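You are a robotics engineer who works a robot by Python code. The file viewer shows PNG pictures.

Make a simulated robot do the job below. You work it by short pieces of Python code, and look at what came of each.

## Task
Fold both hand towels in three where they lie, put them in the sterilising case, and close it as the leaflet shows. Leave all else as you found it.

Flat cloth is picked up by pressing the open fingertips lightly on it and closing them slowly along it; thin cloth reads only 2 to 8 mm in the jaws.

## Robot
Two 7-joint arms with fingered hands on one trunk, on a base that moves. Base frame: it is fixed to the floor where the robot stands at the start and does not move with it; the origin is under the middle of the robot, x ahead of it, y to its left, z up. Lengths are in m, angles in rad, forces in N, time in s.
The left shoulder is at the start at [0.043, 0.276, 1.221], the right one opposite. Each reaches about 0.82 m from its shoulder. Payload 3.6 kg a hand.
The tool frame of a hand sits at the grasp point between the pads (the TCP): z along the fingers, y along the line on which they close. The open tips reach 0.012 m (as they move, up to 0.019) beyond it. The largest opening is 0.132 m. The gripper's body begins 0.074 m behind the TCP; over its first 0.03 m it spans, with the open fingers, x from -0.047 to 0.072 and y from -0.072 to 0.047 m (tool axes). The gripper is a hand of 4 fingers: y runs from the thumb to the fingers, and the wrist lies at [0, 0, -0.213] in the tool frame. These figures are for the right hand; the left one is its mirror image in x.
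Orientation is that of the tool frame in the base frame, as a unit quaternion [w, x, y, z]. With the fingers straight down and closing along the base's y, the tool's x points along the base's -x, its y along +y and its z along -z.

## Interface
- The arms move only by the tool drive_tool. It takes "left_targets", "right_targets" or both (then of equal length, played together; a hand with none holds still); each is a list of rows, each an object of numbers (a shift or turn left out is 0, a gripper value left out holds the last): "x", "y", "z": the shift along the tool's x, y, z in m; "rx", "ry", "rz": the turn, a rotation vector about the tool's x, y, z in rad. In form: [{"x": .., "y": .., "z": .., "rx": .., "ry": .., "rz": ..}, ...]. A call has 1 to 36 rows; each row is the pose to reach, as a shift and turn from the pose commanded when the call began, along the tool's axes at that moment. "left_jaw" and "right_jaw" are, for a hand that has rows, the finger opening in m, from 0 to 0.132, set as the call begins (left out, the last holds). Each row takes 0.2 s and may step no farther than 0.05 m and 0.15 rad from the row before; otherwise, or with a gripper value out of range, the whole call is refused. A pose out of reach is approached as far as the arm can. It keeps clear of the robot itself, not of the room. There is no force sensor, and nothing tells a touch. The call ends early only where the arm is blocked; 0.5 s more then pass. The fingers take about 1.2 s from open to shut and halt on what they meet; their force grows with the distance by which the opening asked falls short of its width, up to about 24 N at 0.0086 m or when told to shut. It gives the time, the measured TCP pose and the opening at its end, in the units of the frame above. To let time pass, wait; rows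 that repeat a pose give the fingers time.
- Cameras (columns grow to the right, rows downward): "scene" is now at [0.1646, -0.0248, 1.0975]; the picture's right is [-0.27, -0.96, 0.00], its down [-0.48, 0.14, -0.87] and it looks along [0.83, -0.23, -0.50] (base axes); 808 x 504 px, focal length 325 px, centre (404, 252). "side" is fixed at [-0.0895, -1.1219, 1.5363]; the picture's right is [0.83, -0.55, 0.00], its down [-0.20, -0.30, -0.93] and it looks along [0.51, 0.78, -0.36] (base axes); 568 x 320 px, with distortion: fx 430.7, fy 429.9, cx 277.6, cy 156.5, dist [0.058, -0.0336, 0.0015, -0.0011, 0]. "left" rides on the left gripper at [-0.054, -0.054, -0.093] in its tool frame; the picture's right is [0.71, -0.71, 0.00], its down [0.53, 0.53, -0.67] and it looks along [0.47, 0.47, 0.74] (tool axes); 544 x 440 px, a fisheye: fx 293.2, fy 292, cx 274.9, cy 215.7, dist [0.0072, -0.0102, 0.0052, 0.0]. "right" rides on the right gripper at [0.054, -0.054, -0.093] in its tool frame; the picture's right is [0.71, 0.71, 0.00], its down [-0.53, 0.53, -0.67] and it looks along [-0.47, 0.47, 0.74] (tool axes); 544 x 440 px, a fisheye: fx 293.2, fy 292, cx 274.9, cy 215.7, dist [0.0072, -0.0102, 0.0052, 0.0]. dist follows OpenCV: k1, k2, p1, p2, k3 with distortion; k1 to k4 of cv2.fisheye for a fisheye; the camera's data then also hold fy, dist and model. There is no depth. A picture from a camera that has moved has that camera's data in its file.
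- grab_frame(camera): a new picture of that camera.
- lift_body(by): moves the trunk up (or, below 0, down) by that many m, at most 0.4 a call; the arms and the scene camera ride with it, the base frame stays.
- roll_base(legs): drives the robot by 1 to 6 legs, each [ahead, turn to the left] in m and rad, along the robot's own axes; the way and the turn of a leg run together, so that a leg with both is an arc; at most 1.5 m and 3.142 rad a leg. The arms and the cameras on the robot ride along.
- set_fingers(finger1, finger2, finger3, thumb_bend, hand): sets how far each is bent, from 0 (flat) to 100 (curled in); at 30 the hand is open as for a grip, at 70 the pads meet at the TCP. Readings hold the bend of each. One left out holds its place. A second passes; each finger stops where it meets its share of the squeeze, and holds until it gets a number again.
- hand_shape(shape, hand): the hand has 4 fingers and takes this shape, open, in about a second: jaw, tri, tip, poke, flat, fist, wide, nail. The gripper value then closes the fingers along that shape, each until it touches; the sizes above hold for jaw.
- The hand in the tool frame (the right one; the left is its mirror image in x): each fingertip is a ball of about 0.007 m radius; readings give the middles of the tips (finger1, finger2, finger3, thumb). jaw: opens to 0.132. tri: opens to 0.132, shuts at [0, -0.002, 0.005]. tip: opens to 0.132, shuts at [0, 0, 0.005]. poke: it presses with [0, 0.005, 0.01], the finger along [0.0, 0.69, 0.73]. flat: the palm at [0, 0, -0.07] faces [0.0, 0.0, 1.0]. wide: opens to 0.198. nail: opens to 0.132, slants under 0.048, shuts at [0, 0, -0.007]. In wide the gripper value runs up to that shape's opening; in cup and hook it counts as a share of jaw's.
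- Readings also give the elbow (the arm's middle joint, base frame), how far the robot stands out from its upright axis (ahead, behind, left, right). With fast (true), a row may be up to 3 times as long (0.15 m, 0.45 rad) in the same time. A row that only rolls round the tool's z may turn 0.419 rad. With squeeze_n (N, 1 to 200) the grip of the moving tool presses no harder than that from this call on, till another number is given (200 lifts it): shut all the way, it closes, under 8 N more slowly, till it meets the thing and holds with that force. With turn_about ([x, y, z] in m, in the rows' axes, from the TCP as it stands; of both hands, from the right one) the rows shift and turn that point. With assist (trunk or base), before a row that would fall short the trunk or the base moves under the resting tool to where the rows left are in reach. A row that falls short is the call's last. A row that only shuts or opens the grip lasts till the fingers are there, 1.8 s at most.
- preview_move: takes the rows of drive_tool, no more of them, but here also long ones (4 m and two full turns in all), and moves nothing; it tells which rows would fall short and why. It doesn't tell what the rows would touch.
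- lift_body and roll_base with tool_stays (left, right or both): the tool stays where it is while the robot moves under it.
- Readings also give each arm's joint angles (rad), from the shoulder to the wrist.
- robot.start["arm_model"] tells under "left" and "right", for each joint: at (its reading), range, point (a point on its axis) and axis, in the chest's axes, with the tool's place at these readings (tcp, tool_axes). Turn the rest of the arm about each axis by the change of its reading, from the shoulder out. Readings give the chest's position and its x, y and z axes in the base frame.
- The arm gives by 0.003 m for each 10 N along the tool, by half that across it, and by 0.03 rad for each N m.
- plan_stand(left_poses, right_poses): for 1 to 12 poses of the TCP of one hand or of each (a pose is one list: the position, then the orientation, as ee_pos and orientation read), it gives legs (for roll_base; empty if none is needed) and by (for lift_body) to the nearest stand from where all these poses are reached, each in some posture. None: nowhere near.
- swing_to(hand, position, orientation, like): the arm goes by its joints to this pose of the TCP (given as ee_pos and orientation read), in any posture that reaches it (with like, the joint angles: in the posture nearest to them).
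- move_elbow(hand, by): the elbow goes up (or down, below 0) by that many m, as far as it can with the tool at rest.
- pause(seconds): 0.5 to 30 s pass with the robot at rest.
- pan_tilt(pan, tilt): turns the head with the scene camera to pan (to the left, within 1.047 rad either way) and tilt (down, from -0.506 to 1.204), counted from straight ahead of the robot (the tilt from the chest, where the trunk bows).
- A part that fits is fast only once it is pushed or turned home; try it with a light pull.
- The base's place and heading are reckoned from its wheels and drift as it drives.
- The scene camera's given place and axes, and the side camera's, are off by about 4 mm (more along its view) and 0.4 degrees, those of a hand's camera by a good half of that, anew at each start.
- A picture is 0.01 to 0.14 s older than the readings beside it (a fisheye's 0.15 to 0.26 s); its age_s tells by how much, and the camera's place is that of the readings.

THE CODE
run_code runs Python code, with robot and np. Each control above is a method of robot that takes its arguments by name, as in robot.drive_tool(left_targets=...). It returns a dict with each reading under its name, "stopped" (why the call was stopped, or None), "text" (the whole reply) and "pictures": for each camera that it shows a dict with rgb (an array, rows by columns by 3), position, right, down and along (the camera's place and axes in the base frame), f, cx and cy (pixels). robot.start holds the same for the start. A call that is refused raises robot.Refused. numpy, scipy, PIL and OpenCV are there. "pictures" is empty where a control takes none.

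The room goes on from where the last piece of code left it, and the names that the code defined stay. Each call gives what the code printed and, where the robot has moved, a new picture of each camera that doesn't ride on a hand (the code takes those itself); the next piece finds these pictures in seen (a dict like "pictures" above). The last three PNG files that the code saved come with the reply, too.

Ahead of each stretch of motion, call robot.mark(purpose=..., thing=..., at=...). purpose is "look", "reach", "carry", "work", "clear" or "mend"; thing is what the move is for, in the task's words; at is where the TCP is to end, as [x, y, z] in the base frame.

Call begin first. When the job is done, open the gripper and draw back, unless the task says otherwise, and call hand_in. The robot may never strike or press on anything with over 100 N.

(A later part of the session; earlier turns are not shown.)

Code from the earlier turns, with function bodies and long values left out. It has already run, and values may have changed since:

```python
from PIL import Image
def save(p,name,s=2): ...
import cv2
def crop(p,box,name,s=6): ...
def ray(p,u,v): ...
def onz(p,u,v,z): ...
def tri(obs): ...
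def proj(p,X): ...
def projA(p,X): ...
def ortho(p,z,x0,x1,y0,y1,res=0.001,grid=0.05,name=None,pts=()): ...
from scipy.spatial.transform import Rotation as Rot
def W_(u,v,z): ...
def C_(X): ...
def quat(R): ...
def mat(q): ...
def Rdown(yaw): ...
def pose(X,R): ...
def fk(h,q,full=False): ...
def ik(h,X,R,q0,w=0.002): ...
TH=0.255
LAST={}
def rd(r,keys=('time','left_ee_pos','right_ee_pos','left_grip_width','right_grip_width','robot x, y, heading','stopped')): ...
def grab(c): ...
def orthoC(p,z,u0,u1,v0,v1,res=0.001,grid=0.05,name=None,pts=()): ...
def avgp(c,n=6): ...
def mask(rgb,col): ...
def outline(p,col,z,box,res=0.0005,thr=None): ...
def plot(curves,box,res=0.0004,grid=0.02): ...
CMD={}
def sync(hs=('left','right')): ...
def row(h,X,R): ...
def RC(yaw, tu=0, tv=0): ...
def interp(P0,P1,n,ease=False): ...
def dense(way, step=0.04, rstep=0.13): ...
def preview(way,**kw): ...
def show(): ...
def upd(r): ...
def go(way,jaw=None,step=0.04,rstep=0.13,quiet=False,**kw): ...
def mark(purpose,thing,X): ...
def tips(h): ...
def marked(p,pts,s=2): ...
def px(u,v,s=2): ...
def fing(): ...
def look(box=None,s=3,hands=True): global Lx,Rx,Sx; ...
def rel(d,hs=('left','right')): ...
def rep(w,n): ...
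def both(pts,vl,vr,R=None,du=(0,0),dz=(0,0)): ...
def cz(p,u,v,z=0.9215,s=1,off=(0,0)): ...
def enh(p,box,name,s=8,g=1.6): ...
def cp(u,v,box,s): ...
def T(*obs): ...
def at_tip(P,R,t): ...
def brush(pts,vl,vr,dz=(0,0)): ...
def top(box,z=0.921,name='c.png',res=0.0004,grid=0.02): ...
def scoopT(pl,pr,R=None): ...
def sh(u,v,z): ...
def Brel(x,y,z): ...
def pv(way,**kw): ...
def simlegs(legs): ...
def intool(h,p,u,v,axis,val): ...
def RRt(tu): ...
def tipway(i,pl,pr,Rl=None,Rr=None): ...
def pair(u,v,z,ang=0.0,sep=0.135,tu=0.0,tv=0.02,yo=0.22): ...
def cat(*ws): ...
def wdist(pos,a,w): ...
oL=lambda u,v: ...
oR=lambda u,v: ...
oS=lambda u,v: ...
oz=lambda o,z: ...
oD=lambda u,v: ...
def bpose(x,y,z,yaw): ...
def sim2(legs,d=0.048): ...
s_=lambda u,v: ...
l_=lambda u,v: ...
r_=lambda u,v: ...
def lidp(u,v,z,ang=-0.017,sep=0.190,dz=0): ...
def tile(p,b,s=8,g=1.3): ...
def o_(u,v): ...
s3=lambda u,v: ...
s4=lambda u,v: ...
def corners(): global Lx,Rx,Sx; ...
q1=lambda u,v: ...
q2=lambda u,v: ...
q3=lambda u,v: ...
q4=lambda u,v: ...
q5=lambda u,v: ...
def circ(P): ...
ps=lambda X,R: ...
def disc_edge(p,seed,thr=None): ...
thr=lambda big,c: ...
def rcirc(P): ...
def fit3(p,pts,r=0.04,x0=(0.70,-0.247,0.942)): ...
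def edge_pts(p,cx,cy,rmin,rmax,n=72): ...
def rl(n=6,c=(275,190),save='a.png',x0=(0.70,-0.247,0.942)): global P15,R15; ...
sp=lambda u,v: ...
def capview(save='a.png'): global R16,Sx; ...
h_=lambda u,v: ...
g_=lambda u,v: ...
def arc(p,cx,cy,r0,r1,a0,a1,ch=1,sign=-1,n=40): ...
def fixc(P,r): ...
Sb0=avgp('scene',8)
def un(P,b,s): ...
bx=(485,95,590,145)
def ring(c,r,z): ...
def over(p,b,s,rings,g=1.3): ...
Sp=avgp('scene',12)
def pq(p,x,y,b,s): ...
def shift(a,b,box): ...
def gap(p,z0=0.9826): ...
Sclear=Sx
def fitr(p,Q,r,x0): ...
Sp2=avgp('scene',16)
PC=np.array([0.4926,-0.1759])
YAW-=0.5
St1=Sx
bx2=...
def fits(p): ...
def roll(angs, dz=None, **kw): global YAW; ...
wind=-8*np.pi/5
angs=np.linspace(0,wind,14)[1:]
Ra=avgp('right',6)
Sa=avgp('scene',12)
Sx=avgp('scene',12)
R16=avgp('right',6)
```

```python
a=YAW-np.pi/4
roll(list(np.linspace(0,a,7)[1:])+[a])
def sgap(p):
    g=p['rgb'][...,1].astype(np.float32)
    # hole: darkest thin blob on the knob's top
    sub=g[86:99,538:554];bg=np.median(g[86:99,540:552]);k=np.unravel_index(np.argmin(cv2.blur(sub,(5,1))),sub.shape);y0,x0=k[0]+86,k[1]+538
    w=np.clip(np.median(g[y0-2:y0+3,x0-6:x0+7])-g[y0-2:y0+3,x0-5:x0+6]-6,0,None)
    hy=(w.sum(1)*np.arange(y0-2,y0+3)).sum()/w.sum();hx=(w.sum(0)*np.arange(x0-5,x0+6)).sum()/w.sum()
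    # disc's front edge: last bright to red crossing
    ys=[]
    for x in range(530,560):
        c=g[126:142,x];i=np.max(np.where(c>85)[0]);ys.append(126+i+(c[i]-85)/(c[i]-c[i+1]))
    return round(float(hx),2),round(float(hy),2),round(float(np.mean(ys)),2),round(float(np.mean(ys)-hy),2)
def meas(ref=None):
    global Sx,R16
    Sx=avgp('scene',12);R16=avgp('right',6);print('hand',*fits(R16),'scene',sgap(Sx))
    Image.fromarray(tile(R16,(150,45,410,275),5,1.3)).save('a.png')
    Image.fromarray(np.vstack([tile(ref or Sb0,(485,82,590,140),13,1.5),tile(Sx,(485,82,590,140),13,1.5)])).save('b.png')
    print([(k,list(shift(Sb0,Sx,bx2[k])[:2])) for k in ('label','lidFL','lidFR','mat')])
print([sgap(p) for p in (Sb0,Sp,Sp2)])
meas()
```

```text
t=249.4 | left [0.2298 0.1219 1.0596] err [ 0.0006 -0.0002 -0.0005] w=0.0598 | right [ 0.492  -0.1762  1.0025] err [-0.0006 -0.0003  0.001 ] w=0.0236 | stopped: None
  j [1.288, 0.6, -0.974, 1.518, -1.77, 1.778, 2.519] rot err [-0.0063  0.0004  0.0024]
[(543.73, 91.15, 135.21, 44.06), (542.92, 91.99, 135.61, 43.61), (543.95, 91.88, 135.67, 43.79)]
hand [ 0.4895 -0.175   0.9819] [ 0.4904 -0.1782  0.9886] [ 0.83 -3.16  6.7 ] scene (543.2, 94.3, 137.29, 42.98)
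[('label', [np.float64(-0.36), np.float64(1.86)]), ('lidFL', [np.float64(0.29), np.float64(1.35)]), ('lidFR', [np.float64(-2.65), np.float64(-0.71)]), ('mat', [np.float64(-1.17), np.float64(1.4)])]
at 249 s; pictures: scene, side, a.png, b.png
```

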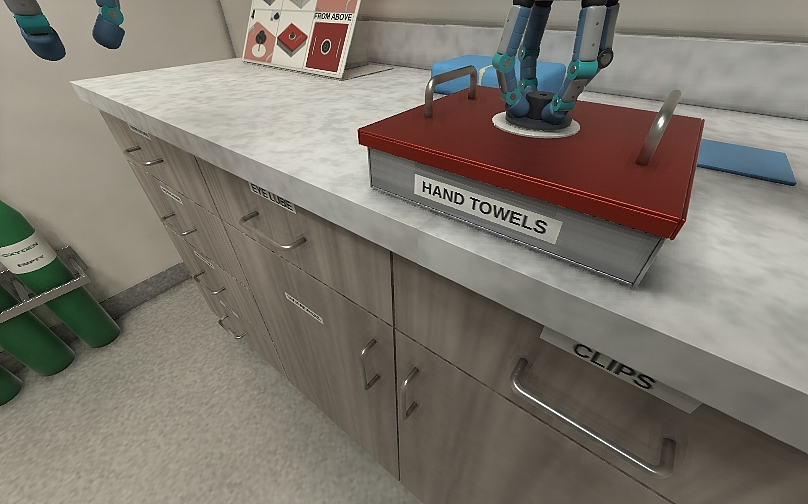

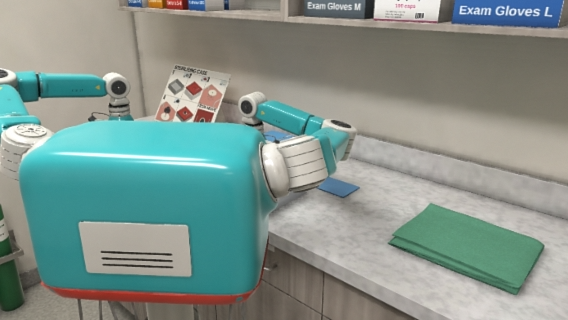

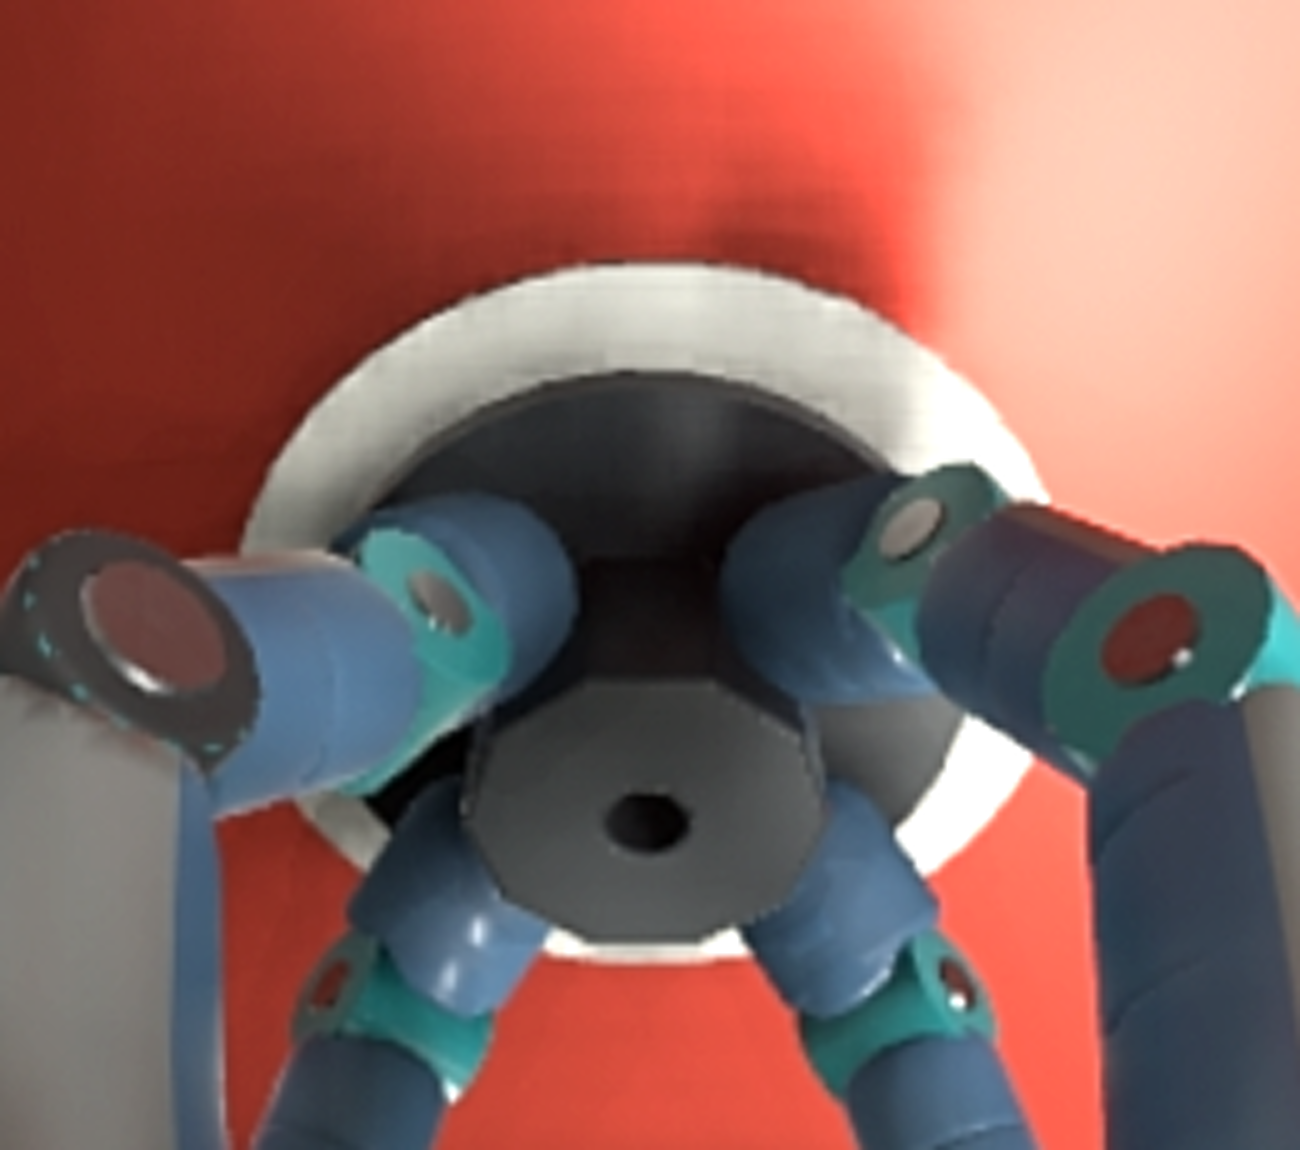

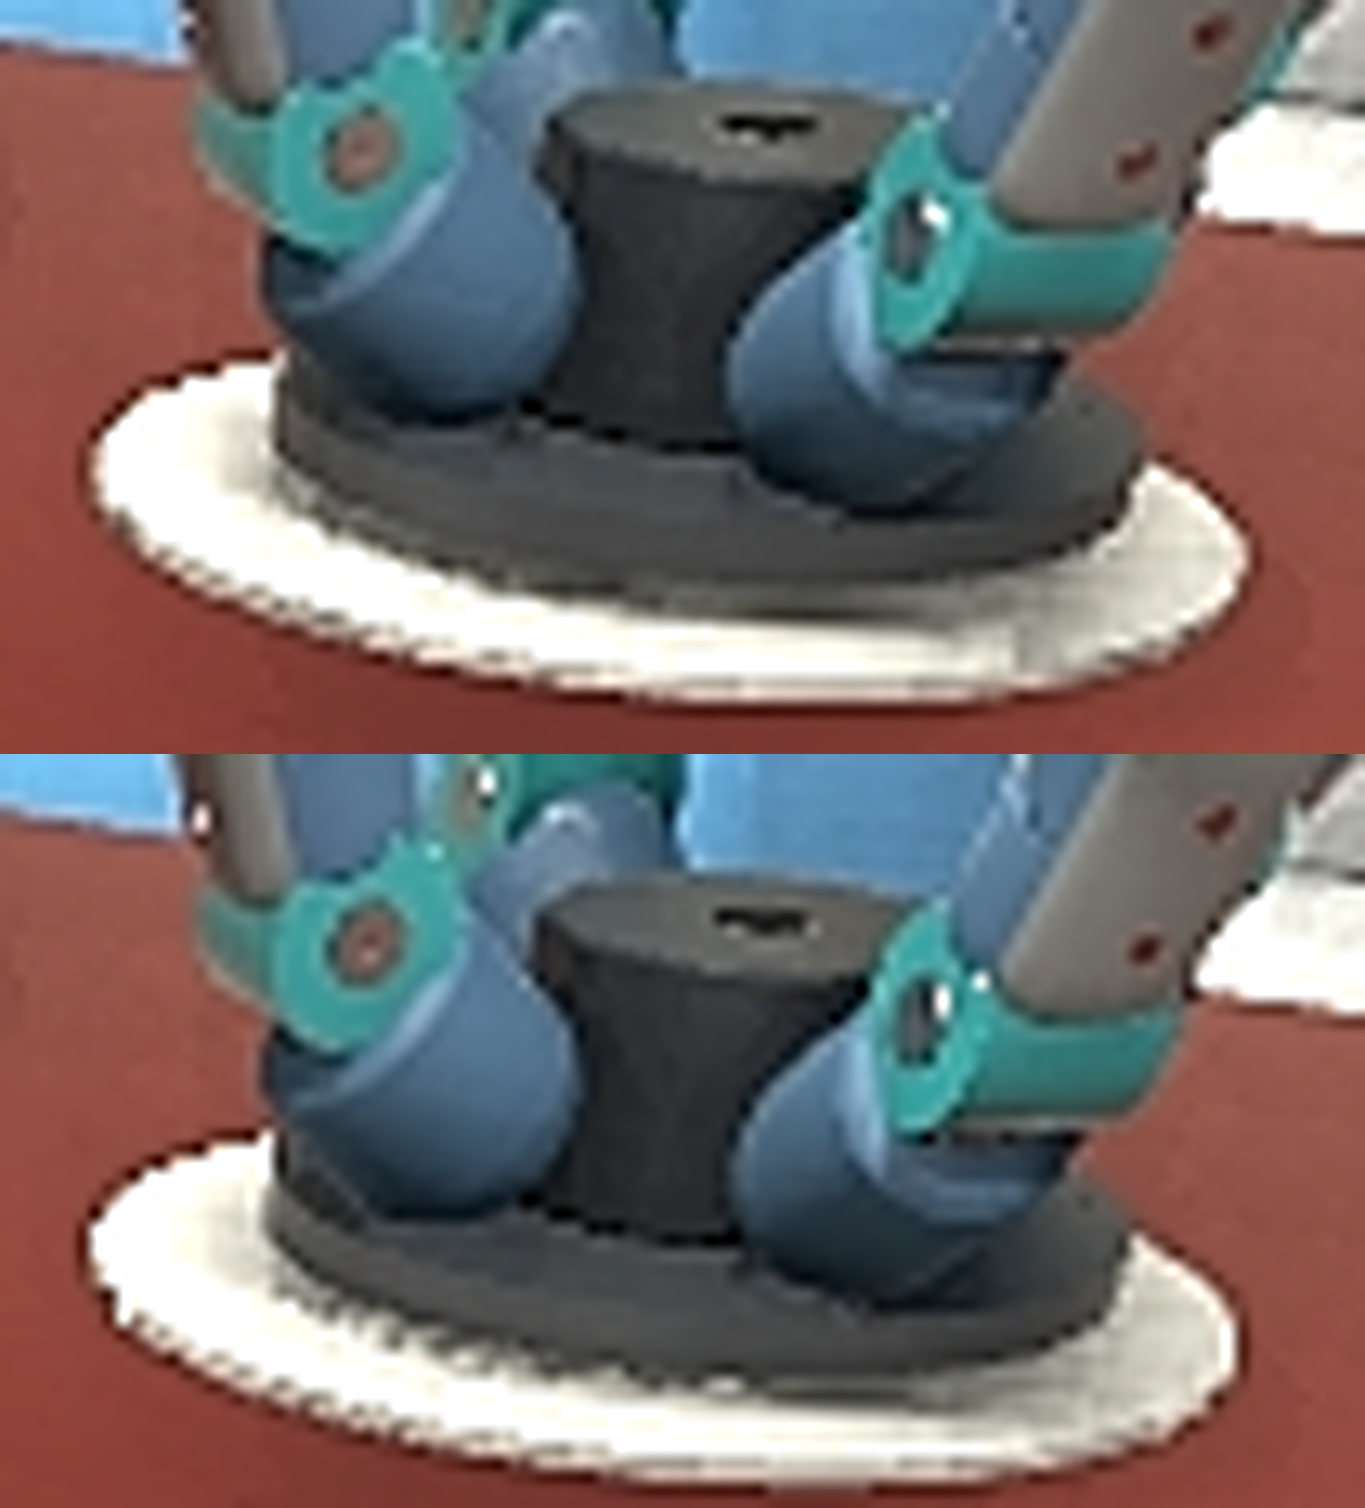

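```python
TOT=5.027
def regrip(z,sq=14):
    go({'right':[(W_(*PC,z),RC(YAW))]},jaw=0.044)
    if LAST['right_grip_width']<0.036:
        upd(robot.drive_tool(right_targets=[{}],right_jaw=0.044));show()
    assert LAST['right_grip_width']>0.036
    roll(np.linspace(0,-8*np.pi/5,14)[1:])
    upd(robot.drive_tool(right_targets=[{}],right_jaw=0.0,squeeze_n=sq));show()
    assert 0.018<LAST['right_grip_width']<0.031
mark('work','filter cap of the sterilising case',W_(*PC,1.004))
regrip(1.0045)
roll(list(np.linspace(0,8*np.pi/5,15)[1:]));TOT+=5.027
fing()
meas()
```

```text
t=250.1 | left [0.2303 0.1223 1.0595] err [ 0.0011  0.0002 -0.0006] w=0.0598 | right [ 0.4925 -0.1763  1.0035] err [-0.0001 -0.0004 -0.001 ] w=0.0264 | stopped: None
t=250.7 | left [0.2302 0.1223 1.0596] err [ 0.001   0.0003 -0.0005] w=0.0598 | right [ 0.4927 -0.1764  1.0037] err [ 0.0001 -0.0005 -0.0008] w=0.0441 | stopped: None
t=253.8 | left [0.2293 0.1218 1.0603] err [ 0.0001 -0.0002  0.0002] w=0.0598 | right [ 0.492  -0.1757  1.0046] err [-0.0006  0.0002  0.0001] w=0.0447 | stopped: None
  j [1.41, 0.674, -1.159, 1.532, -1.623, 1.635, -2.485] rot err [ 0.0019 -0.0007  0.0038]
t=255.1 | left [0.2292 0.1218 1.0601] err [ 0.     -0.0002  0.    ] w=0.0598 | right [ 0.4919 -0.1756  1.0045] err [-0.0007  0.0003  0.    ] w=0.0258 | stopped: None
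t=258.4 | left [0.2293 0.1218 1.0608] err [ 0.0001 -0.0002  0.0007] w=0.0598 | right [ 0.4921 -0.1762  1.0036] err [-0.0005 -0.0003 -0.0009] w=0.0243 | stopped: None
  j [1.332, 0.632, -1.038, 1.529, -1.716, 1.728, 2.538] rot err [-0.0009 -0.0044 -0.0021]
   left [52.0, 52.0, 52.0, 52.0] [ 0.      0.0366  0.0057 -0.0004 -0.0371  0.0045] tipz [1.0548 1.0552 1.0558 1.0562] rot [ 0.0039 -0.0008  0.002 ]
   right [63.0, 63.0, 63.0, 62.0] [ 0.0001  0.0184  0.0047 -0.0004 -0.0193  0.0056] tipz [0.9989 0.9988 0.9988 0.9981] rot [-0.0009 -0.0044 -0.0021]
hand [ 0.4898 -0.1744  0.9824] [ 0.4906 -0.1776  0.9886] [ 0.82 -3.21  6.2 ] scene (543.79, 92.69, 135.0, 42.31)
[('label', [np.float64(0.03), np.float64(-0.07)]), ('lidFL', [np.float64(0.11), np.float64(-0.82)]), ('lidFR', [np.float64(-1.66), np.float64(0.18)]), ('mat', [np.float64(0.76), np.float64(-0.2)])]
at 258 s; pictures: scene, side, a.png, b.png
```

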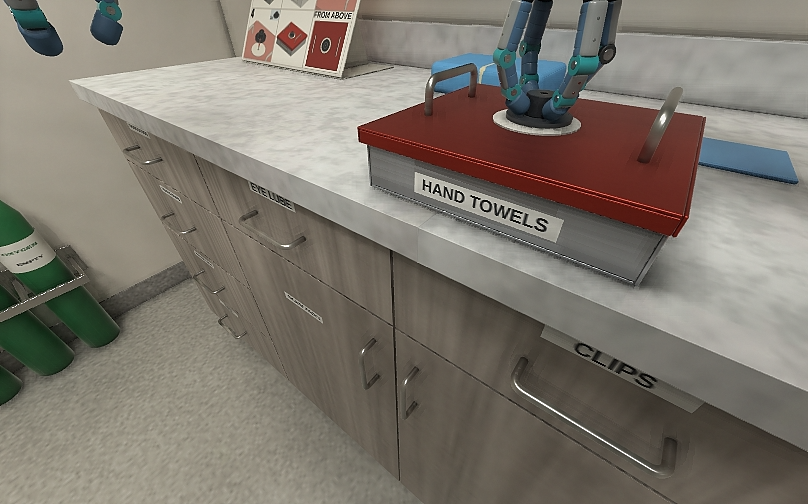

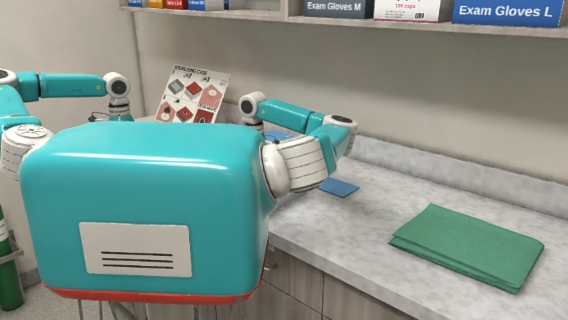

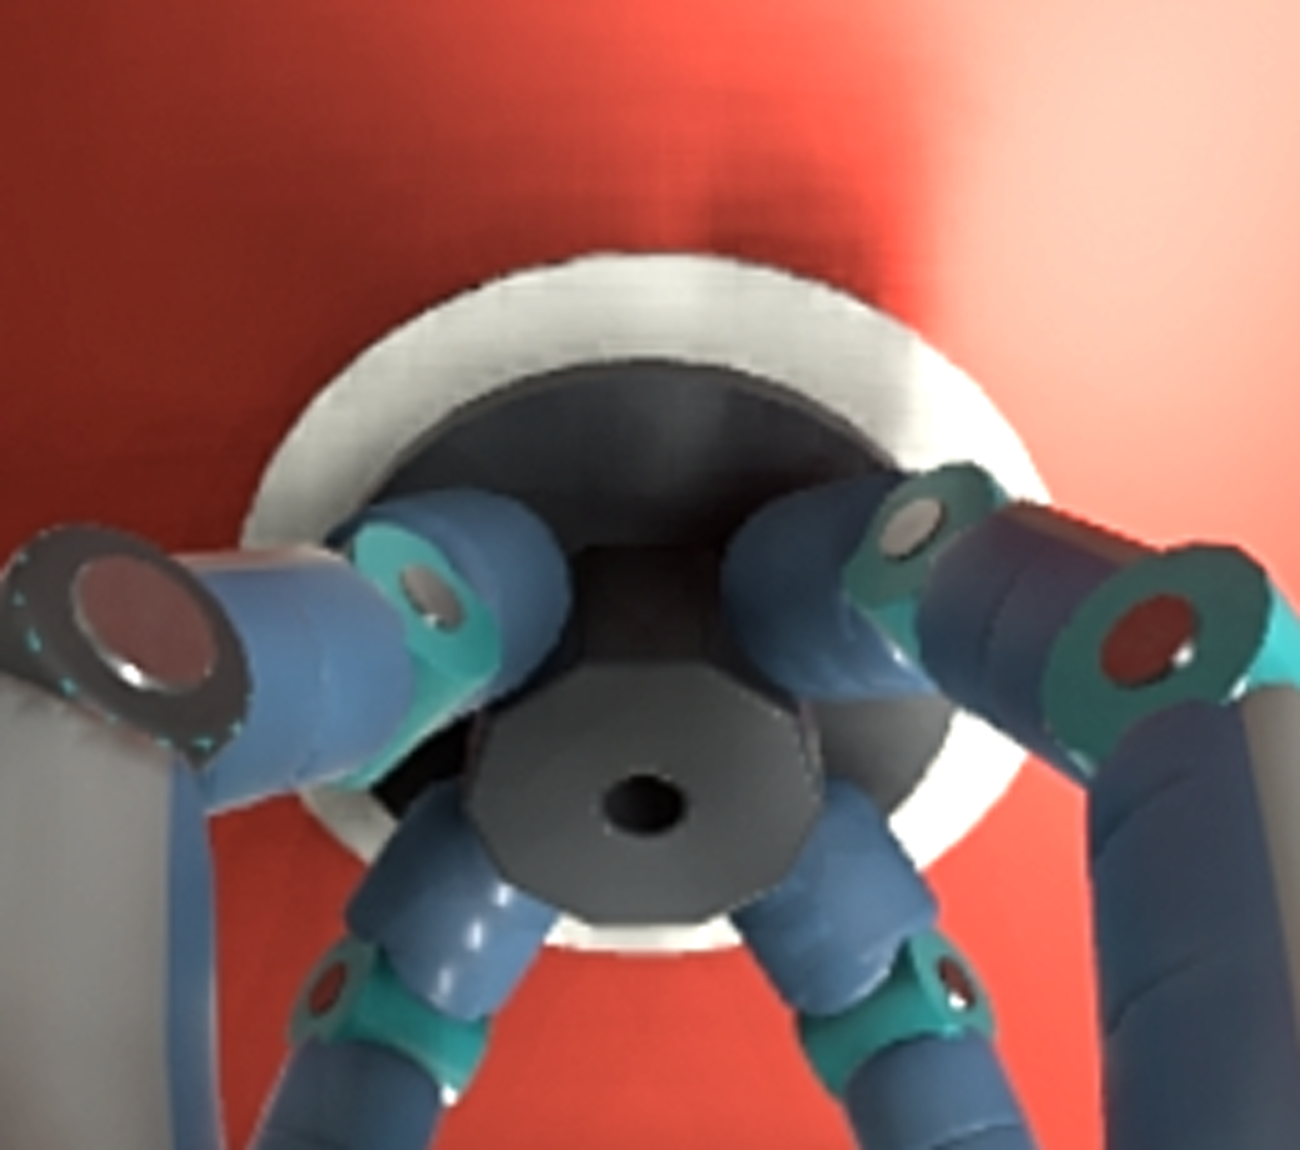

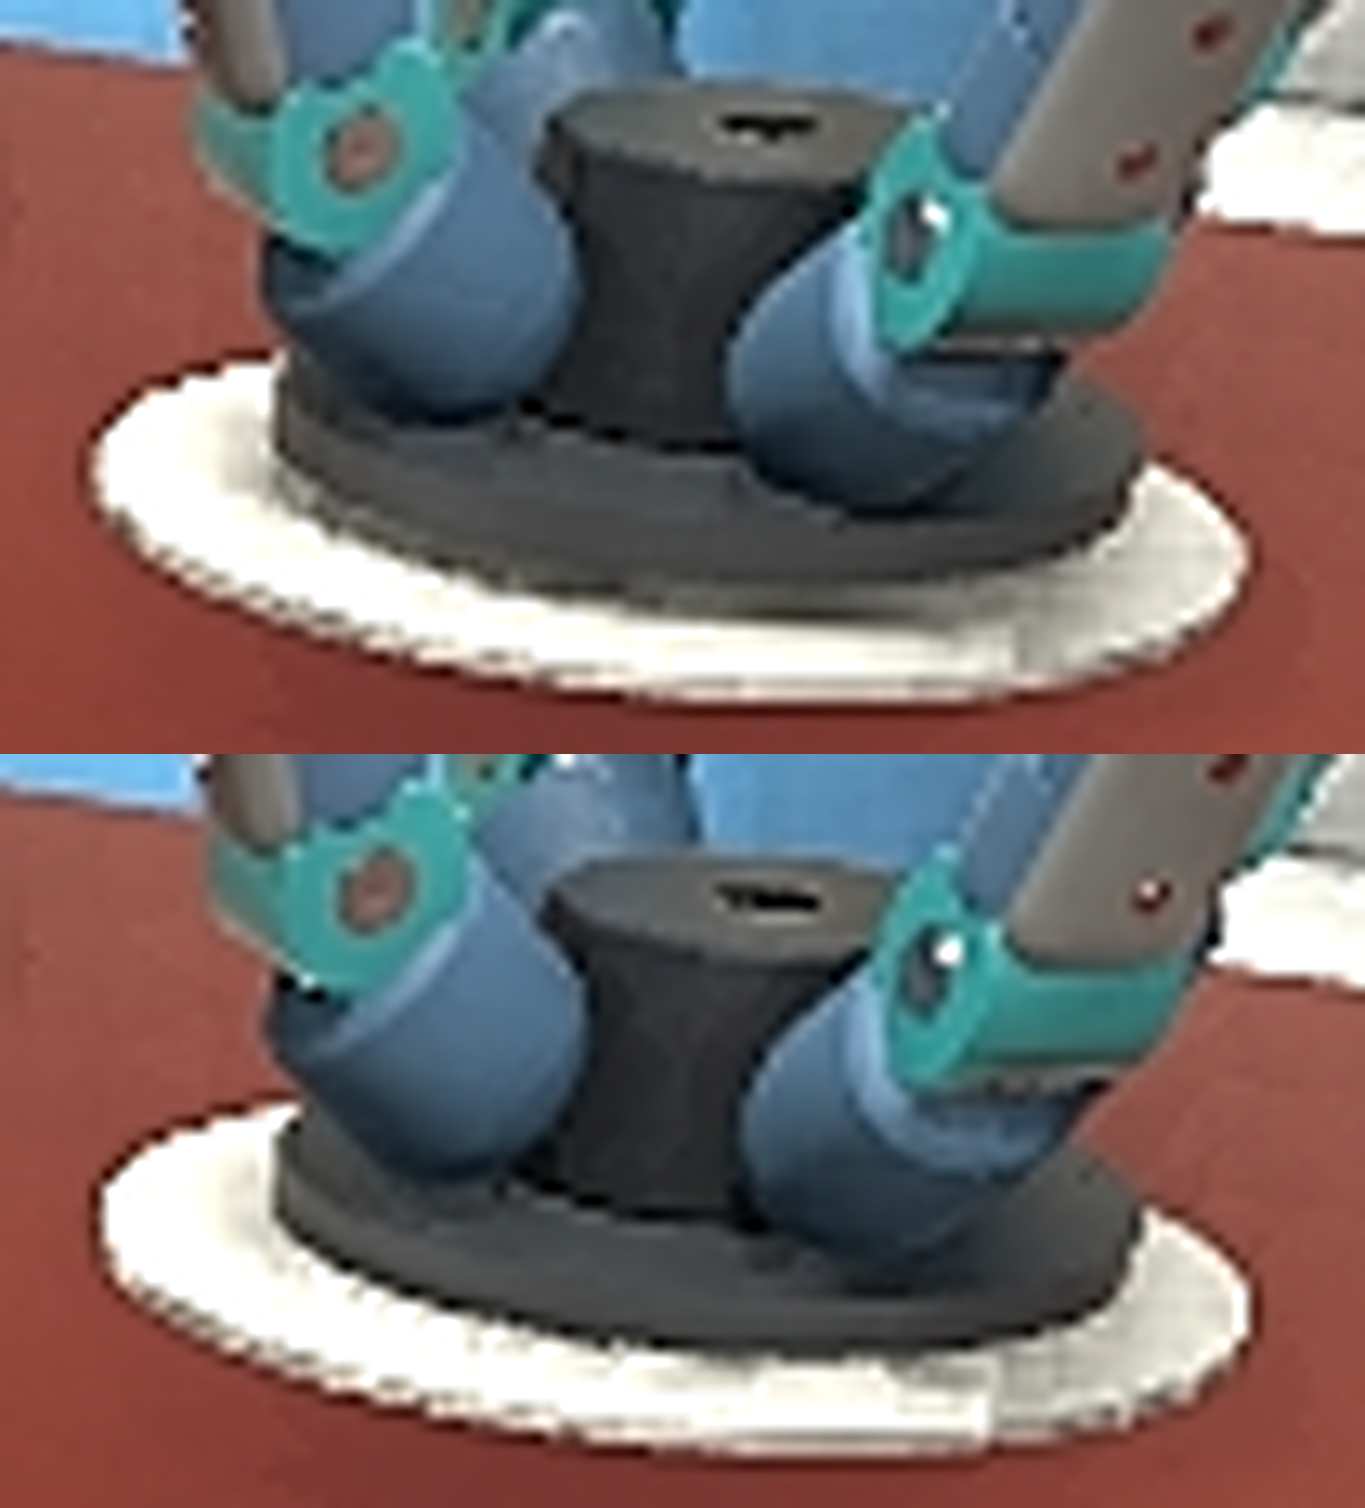

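```python
Sx=avgp('scene',16)
def subedge(p,xs,y0,y1,lo2hi=True):
    g=p['rgb'][...,1].astype(float);out=[]
    for x in xs:
        c=g[y0:y1,x];d=np.diff(c)*(1 if lo2hi else -1);i=np.argmax(d)
        w=np.clip(d[max(i-1,0):i+2],0,None);out.append((x,y0+0.5+(w*np.arange(max(i-1,0),max(i-1,0)+len(w))).sum()/w.sum()))
    return out
Image.fromarray(tile(Sx,(485,95,590,145),15,1.3)).save('a.png')
Image.fromarray(tile(Sclear,(485,70,590,145),15,1.3)).save('b.png')
# knob top hole to the flange's front lower edge, from the picture with the cap in free air
fe=subedge(Sclear,range(540,556),101,109,lo2hi=False);print(fe)
g=Sclear['rgb'][...,1].astype(float);print(g[66:74,544:556].round())
print(Sx['rgb'][122:138,536:547,1].mean(1).round())
```

```text
[(540, np.float64(105.1086956521739)), (541, np.float64(106.28571428571429)), (542, np.float64(106.11538461538461)), (543, np.float64(106.37179487179488)), (544, np.float64(107.5)), (545, np.float64(106.875)), (546, np.float64(106.5)), (547, np.float64(104.5)), (548, np.float64(104.35714285714286)), (549, np.float64(104.35714285714286)), (550, np.float64(104.5)), (551, np.float64(104.35714285714286)), (552, np.float64(104.5)), (553, np.float64(104.5)), (554, np.float64(104.35714285714286)), (555, np.float64(104.5))]
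[[137. 135. 138. 138. 140. 139. 139. 139. 138. 141. 141. 142.]
 [133. 132. 136. 135. 152. 153. 153. 152. 148. 146. 145. 140.]
 [ 56.  58.  52.  53.  50.  53.  50.  51.  79.  75.  72.  74.]
 [ 69.  70.  69.  71.  71.  70.  68.  71.  66.  62.  59.  57.]
 [ 68.  79.  31.   8.  11.  22.  27.  25.  23.  34.  66.  66.]
 [ 70.  72.  72.  81.  80.  62.  69.  71.  72.  68.  69.  68.]
 [ 78.  73.  69.  66.  65.  65.  67.  75.  75.  74.  73.  68.]
 [ 46.  69.  65.  71.  70.  67.  67.  62.  63.  64.  64.  75.]]
[ 48.  48.  53.  49.  46.  32.  90. 139. 156. 178. 181. 179. 122.  96.  25.  37.]
at 258 s; pictures: a.png, b.png
```

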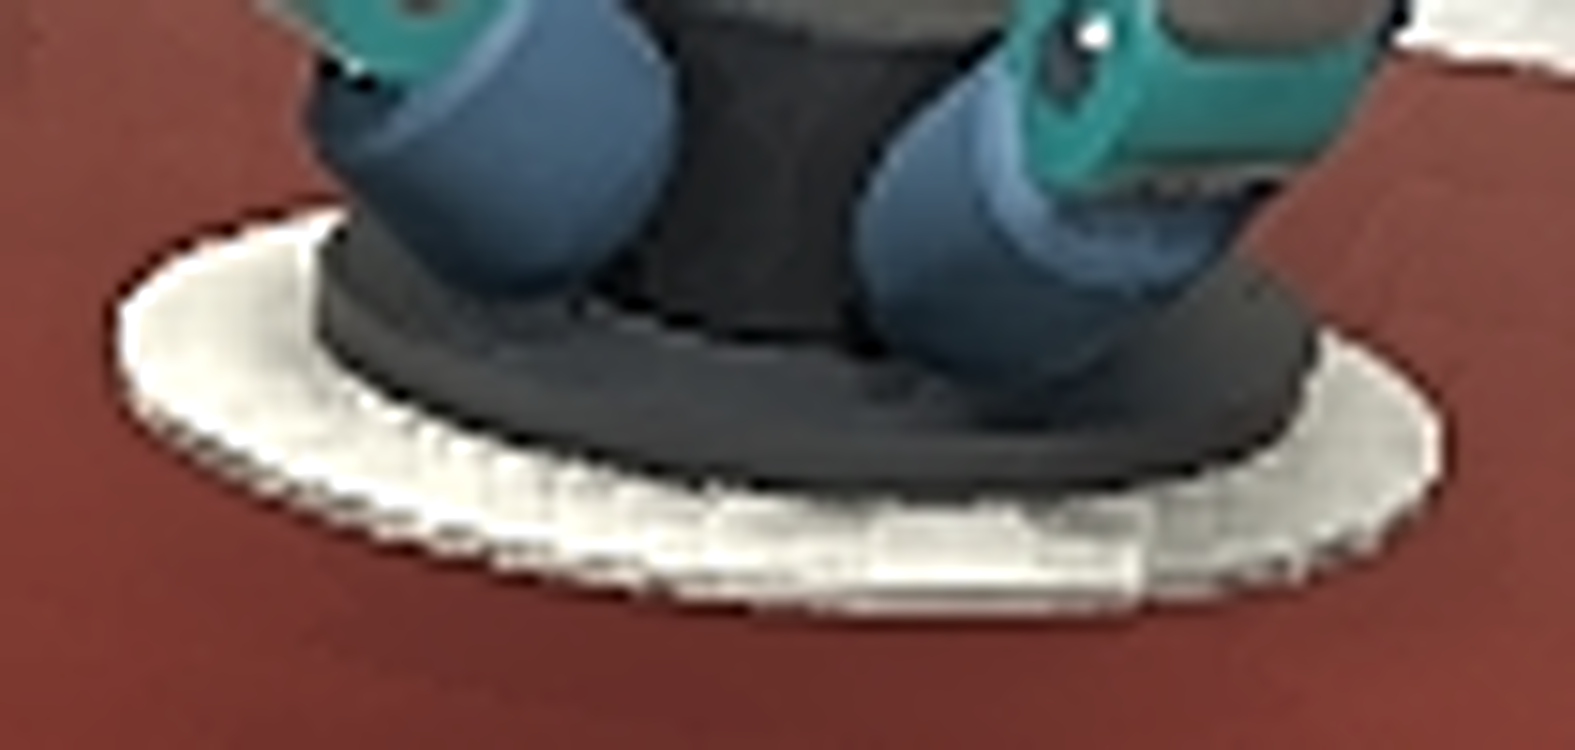

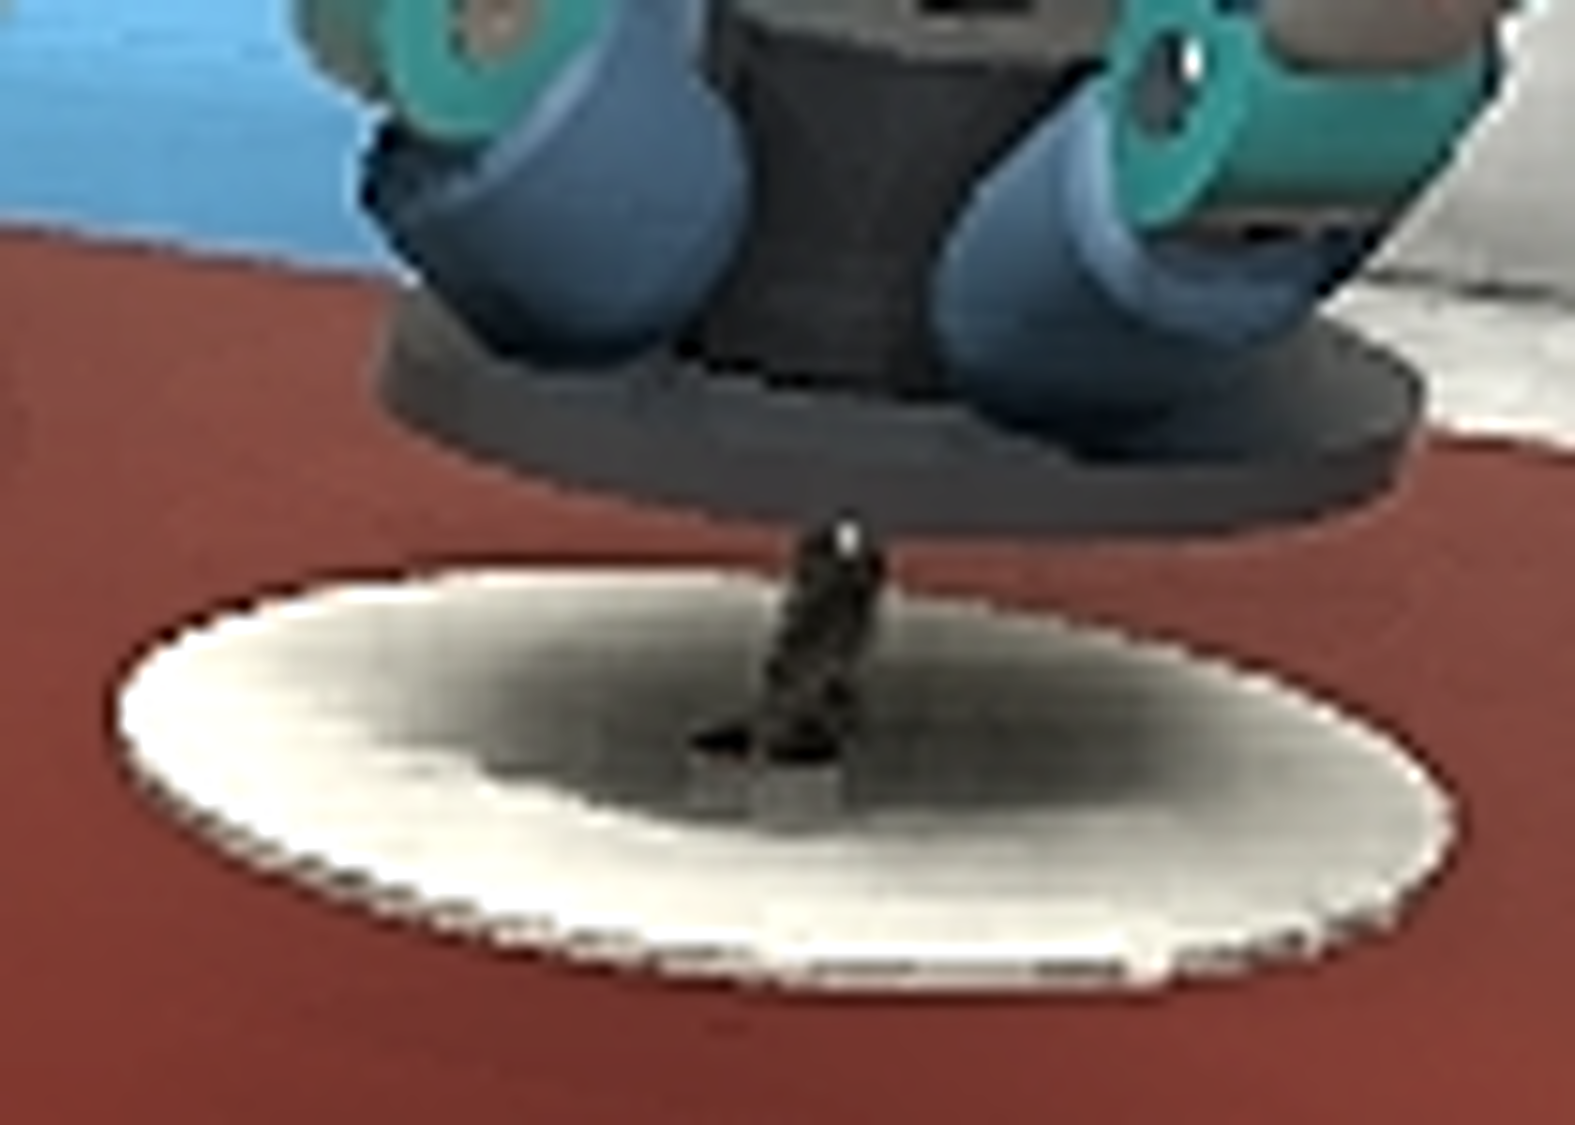

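```python
fb=un([(318,322),(350,365),(420,405),(520,443),(640,475),(760,493),(900,502),(1050,500),(1170,485),(1260,455),(1305,410)],bx,15)
dt=un([(115,335),(150,280),(220,238),(330,208),(1340,335),(1410,380),(1443,440),(1400,505),(1300,555),(1100,592),(850,592),(600,565),(400,513),(250,460),(150,400)],bx,15)
d=fitr(Sx,dt,0.04,(0.49,-0.177,0.984));print('disc',d)
for z in (0,0.001,0.002,0.003):
    print(z,(circ([oz((Sx,*q),d[0][2]+z) for q in fb])[0]-[*d[0][:2],0]).round(4))
print('lid corners',[oz((Sx,*q),0.985).round(4) for q in ((358,127),(686,217),(705,117),(478,85))])
print(C_(CMD['left'][0]),Rot.from_matrix(CMD['left'][1]@Rdown(TH).T).as_rotvec(),LAST['left_joint angles'],LAST['left_elbow'] if 'left_elbow' in LAST else '', LAST.get('right_elbow'))
print([k for k in LAST])
```

```text
disc (array([ 0.4809, -0.1808,  0.9886]), np.float64(0.001))
0 [ 0.0066 -0.0003  0.0298]
0.001 [ 0.0031 -0.0012  0.0295]
0.002 [-0.0004 -0.0021  0.0292]
0.003 [-0.0039 -0.0031  0.0289]
lid corners [array([ 0.3733, -0.053 ,  0.985 ]), array([ 0.3698, -0.3056,  0.985 ]), array([ 0.6017, -0.3113,  0.985 ]), array([ 0.5931, -0.0661,  0.985 ])]
[0.2292 0.122  1.0601] [-0.0041  0.0085  2.9686] [1.621, 1.182, -1.447, 1.803, -1.332, 1.47, 1.7] [-0.0988, 0.1622, 1.2969] [0.6112, -0.318, 1.1761]
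['stopped', 'time', 'left_ee_pos', 'left_orientation', 'left_grip_width', 'left_shape', 'left_bend', 'left_fingertips', 'left_joint angles', 'left_elbow', 'right_ee_pos', 'right_orientation', 'right_grip_width', 'right_shape', 'right_bend', 'right_fingertips', 'right_joint angles', 'right_elbow', 'trunk travel left (down, up)', 'robot x, y, heading', 'stands out', 'chest position', 'chest axes', 'head pan, tilt', 'taken', "left joints allow a turn about the tool's z of", "right joints allow a turn about the tool's z of"]
at 258 s; pictures: none, as the robot has not moved
```

```python
def regrip(z,sq=14):
    if abs(CMD['right'][0][2]-z)>1e-4: go({'right':[(W_(*PC,z),RC(YAW))]},jaw=0.044)
    upd(robot.drive_tool(right_targets=[{}],right_jaw=0.044));show()
    assert LAST['right_grip_width']>0.036
    roll(np.linspace(0,-8*np.pi/5,14)[1:])
    upd(robot.drive_tool(right_targets=[{}],right_jaw=0.0,squeeze_n=sq));show()
    assert 0.018<LAST['right_grip_width']<0.031
regrip(1.0045)
roll(list(np.linspace(0,8*np.pi/5,15)[1:]));TOT+=5.027
fing()
meas()
RL0=CMD['left'][1]
print('left cam offset',C_(RL0@np.array([-0.054,-0.054,-0.093])))
```

```text
t=259.5 | left [0.2292 0.1217 1.0606] err [ 0.     -0.0003  0.0005] w=0.0598 | right [ 0.4927 -0.1761  1.0049] err [ 0.0001 -0.0002  0.0004] w=0.0417 | stopped: None
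t=262.5 | left [0.2291 0.1217 1.0605] err [-0.0001 -0.0003  0.0004] w=0.0598 | right [ 0.4927 -0.1764  1.005 ] err [ 0.0001 -0.0005  0.0005] w=0.0422 | stopped: None
  j [1.424, 0.681, -1.185, 1.534, -1.609, 1.614, -2.485] rot err [ 0.0012 -0.0026  0.0018]
t=263.8 | left [0.2292 0.1217 1.06  ] err [ 0.     -0.0003 -0.0001] w=0.0598 | right [ 0.4918 -0.1765  1.0029] err [-0.0008 -0.0006 -0.0016] w=0.0233 | stopped: None
t=267.1 | left [0.2295 0.1216 1.0606] err [ 0.0003 -0.0004  0.0005] w=0.0598 | right [ 0.4927 -0.1764  1.0022] err [ 0.0001 -0.0005 -0.0023] w=0.0230 | stopped: None
  j [1.333, 0.63, -1.044, 1.522, -1.712, 1.724, 2.534] rot err [-0.0039 -0.001  -0.0021]
   left [52.0, 52.0, 52.0, 52.0] [ 0.      0.0366  0.0057 -0.0004 -0.0371  0.0045] tipz [1.0546 1.055  1.0556 1.056 ] rot [ 0.0039 -0.0008  0.002 ]
   right [63.0, 63.0, 63.0, 63.0] [-0.0001  0.0192  0.0051  0.0005 -0.0173  0.0053] tipz [0.9968 0.997  0.9977 0.997 ] rot [-0.0039 -0.001  -0.0021]
hand [ 0.49   -0.1753  0.9838] [ 0.4906 -0.1785  0.9888] [ 0.65 -3.15  4.95] scene (542.49, 94.48, 135.74, 41.27)
[('label', [np.float64(-0.27), np.float64(0.89)]), ('lidFL', [np.float64(-0.47), np.float64(0.06)]), ('lidFR', [np.float64(-2.31), np.float64(1.16)]), ('mat', [np.float64(0.15), np.float64(0.45)])]
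left cam offset [-0.044   0.0631  0.0926]
at 267 s; pictures: scene, side, a.png, b.png
```

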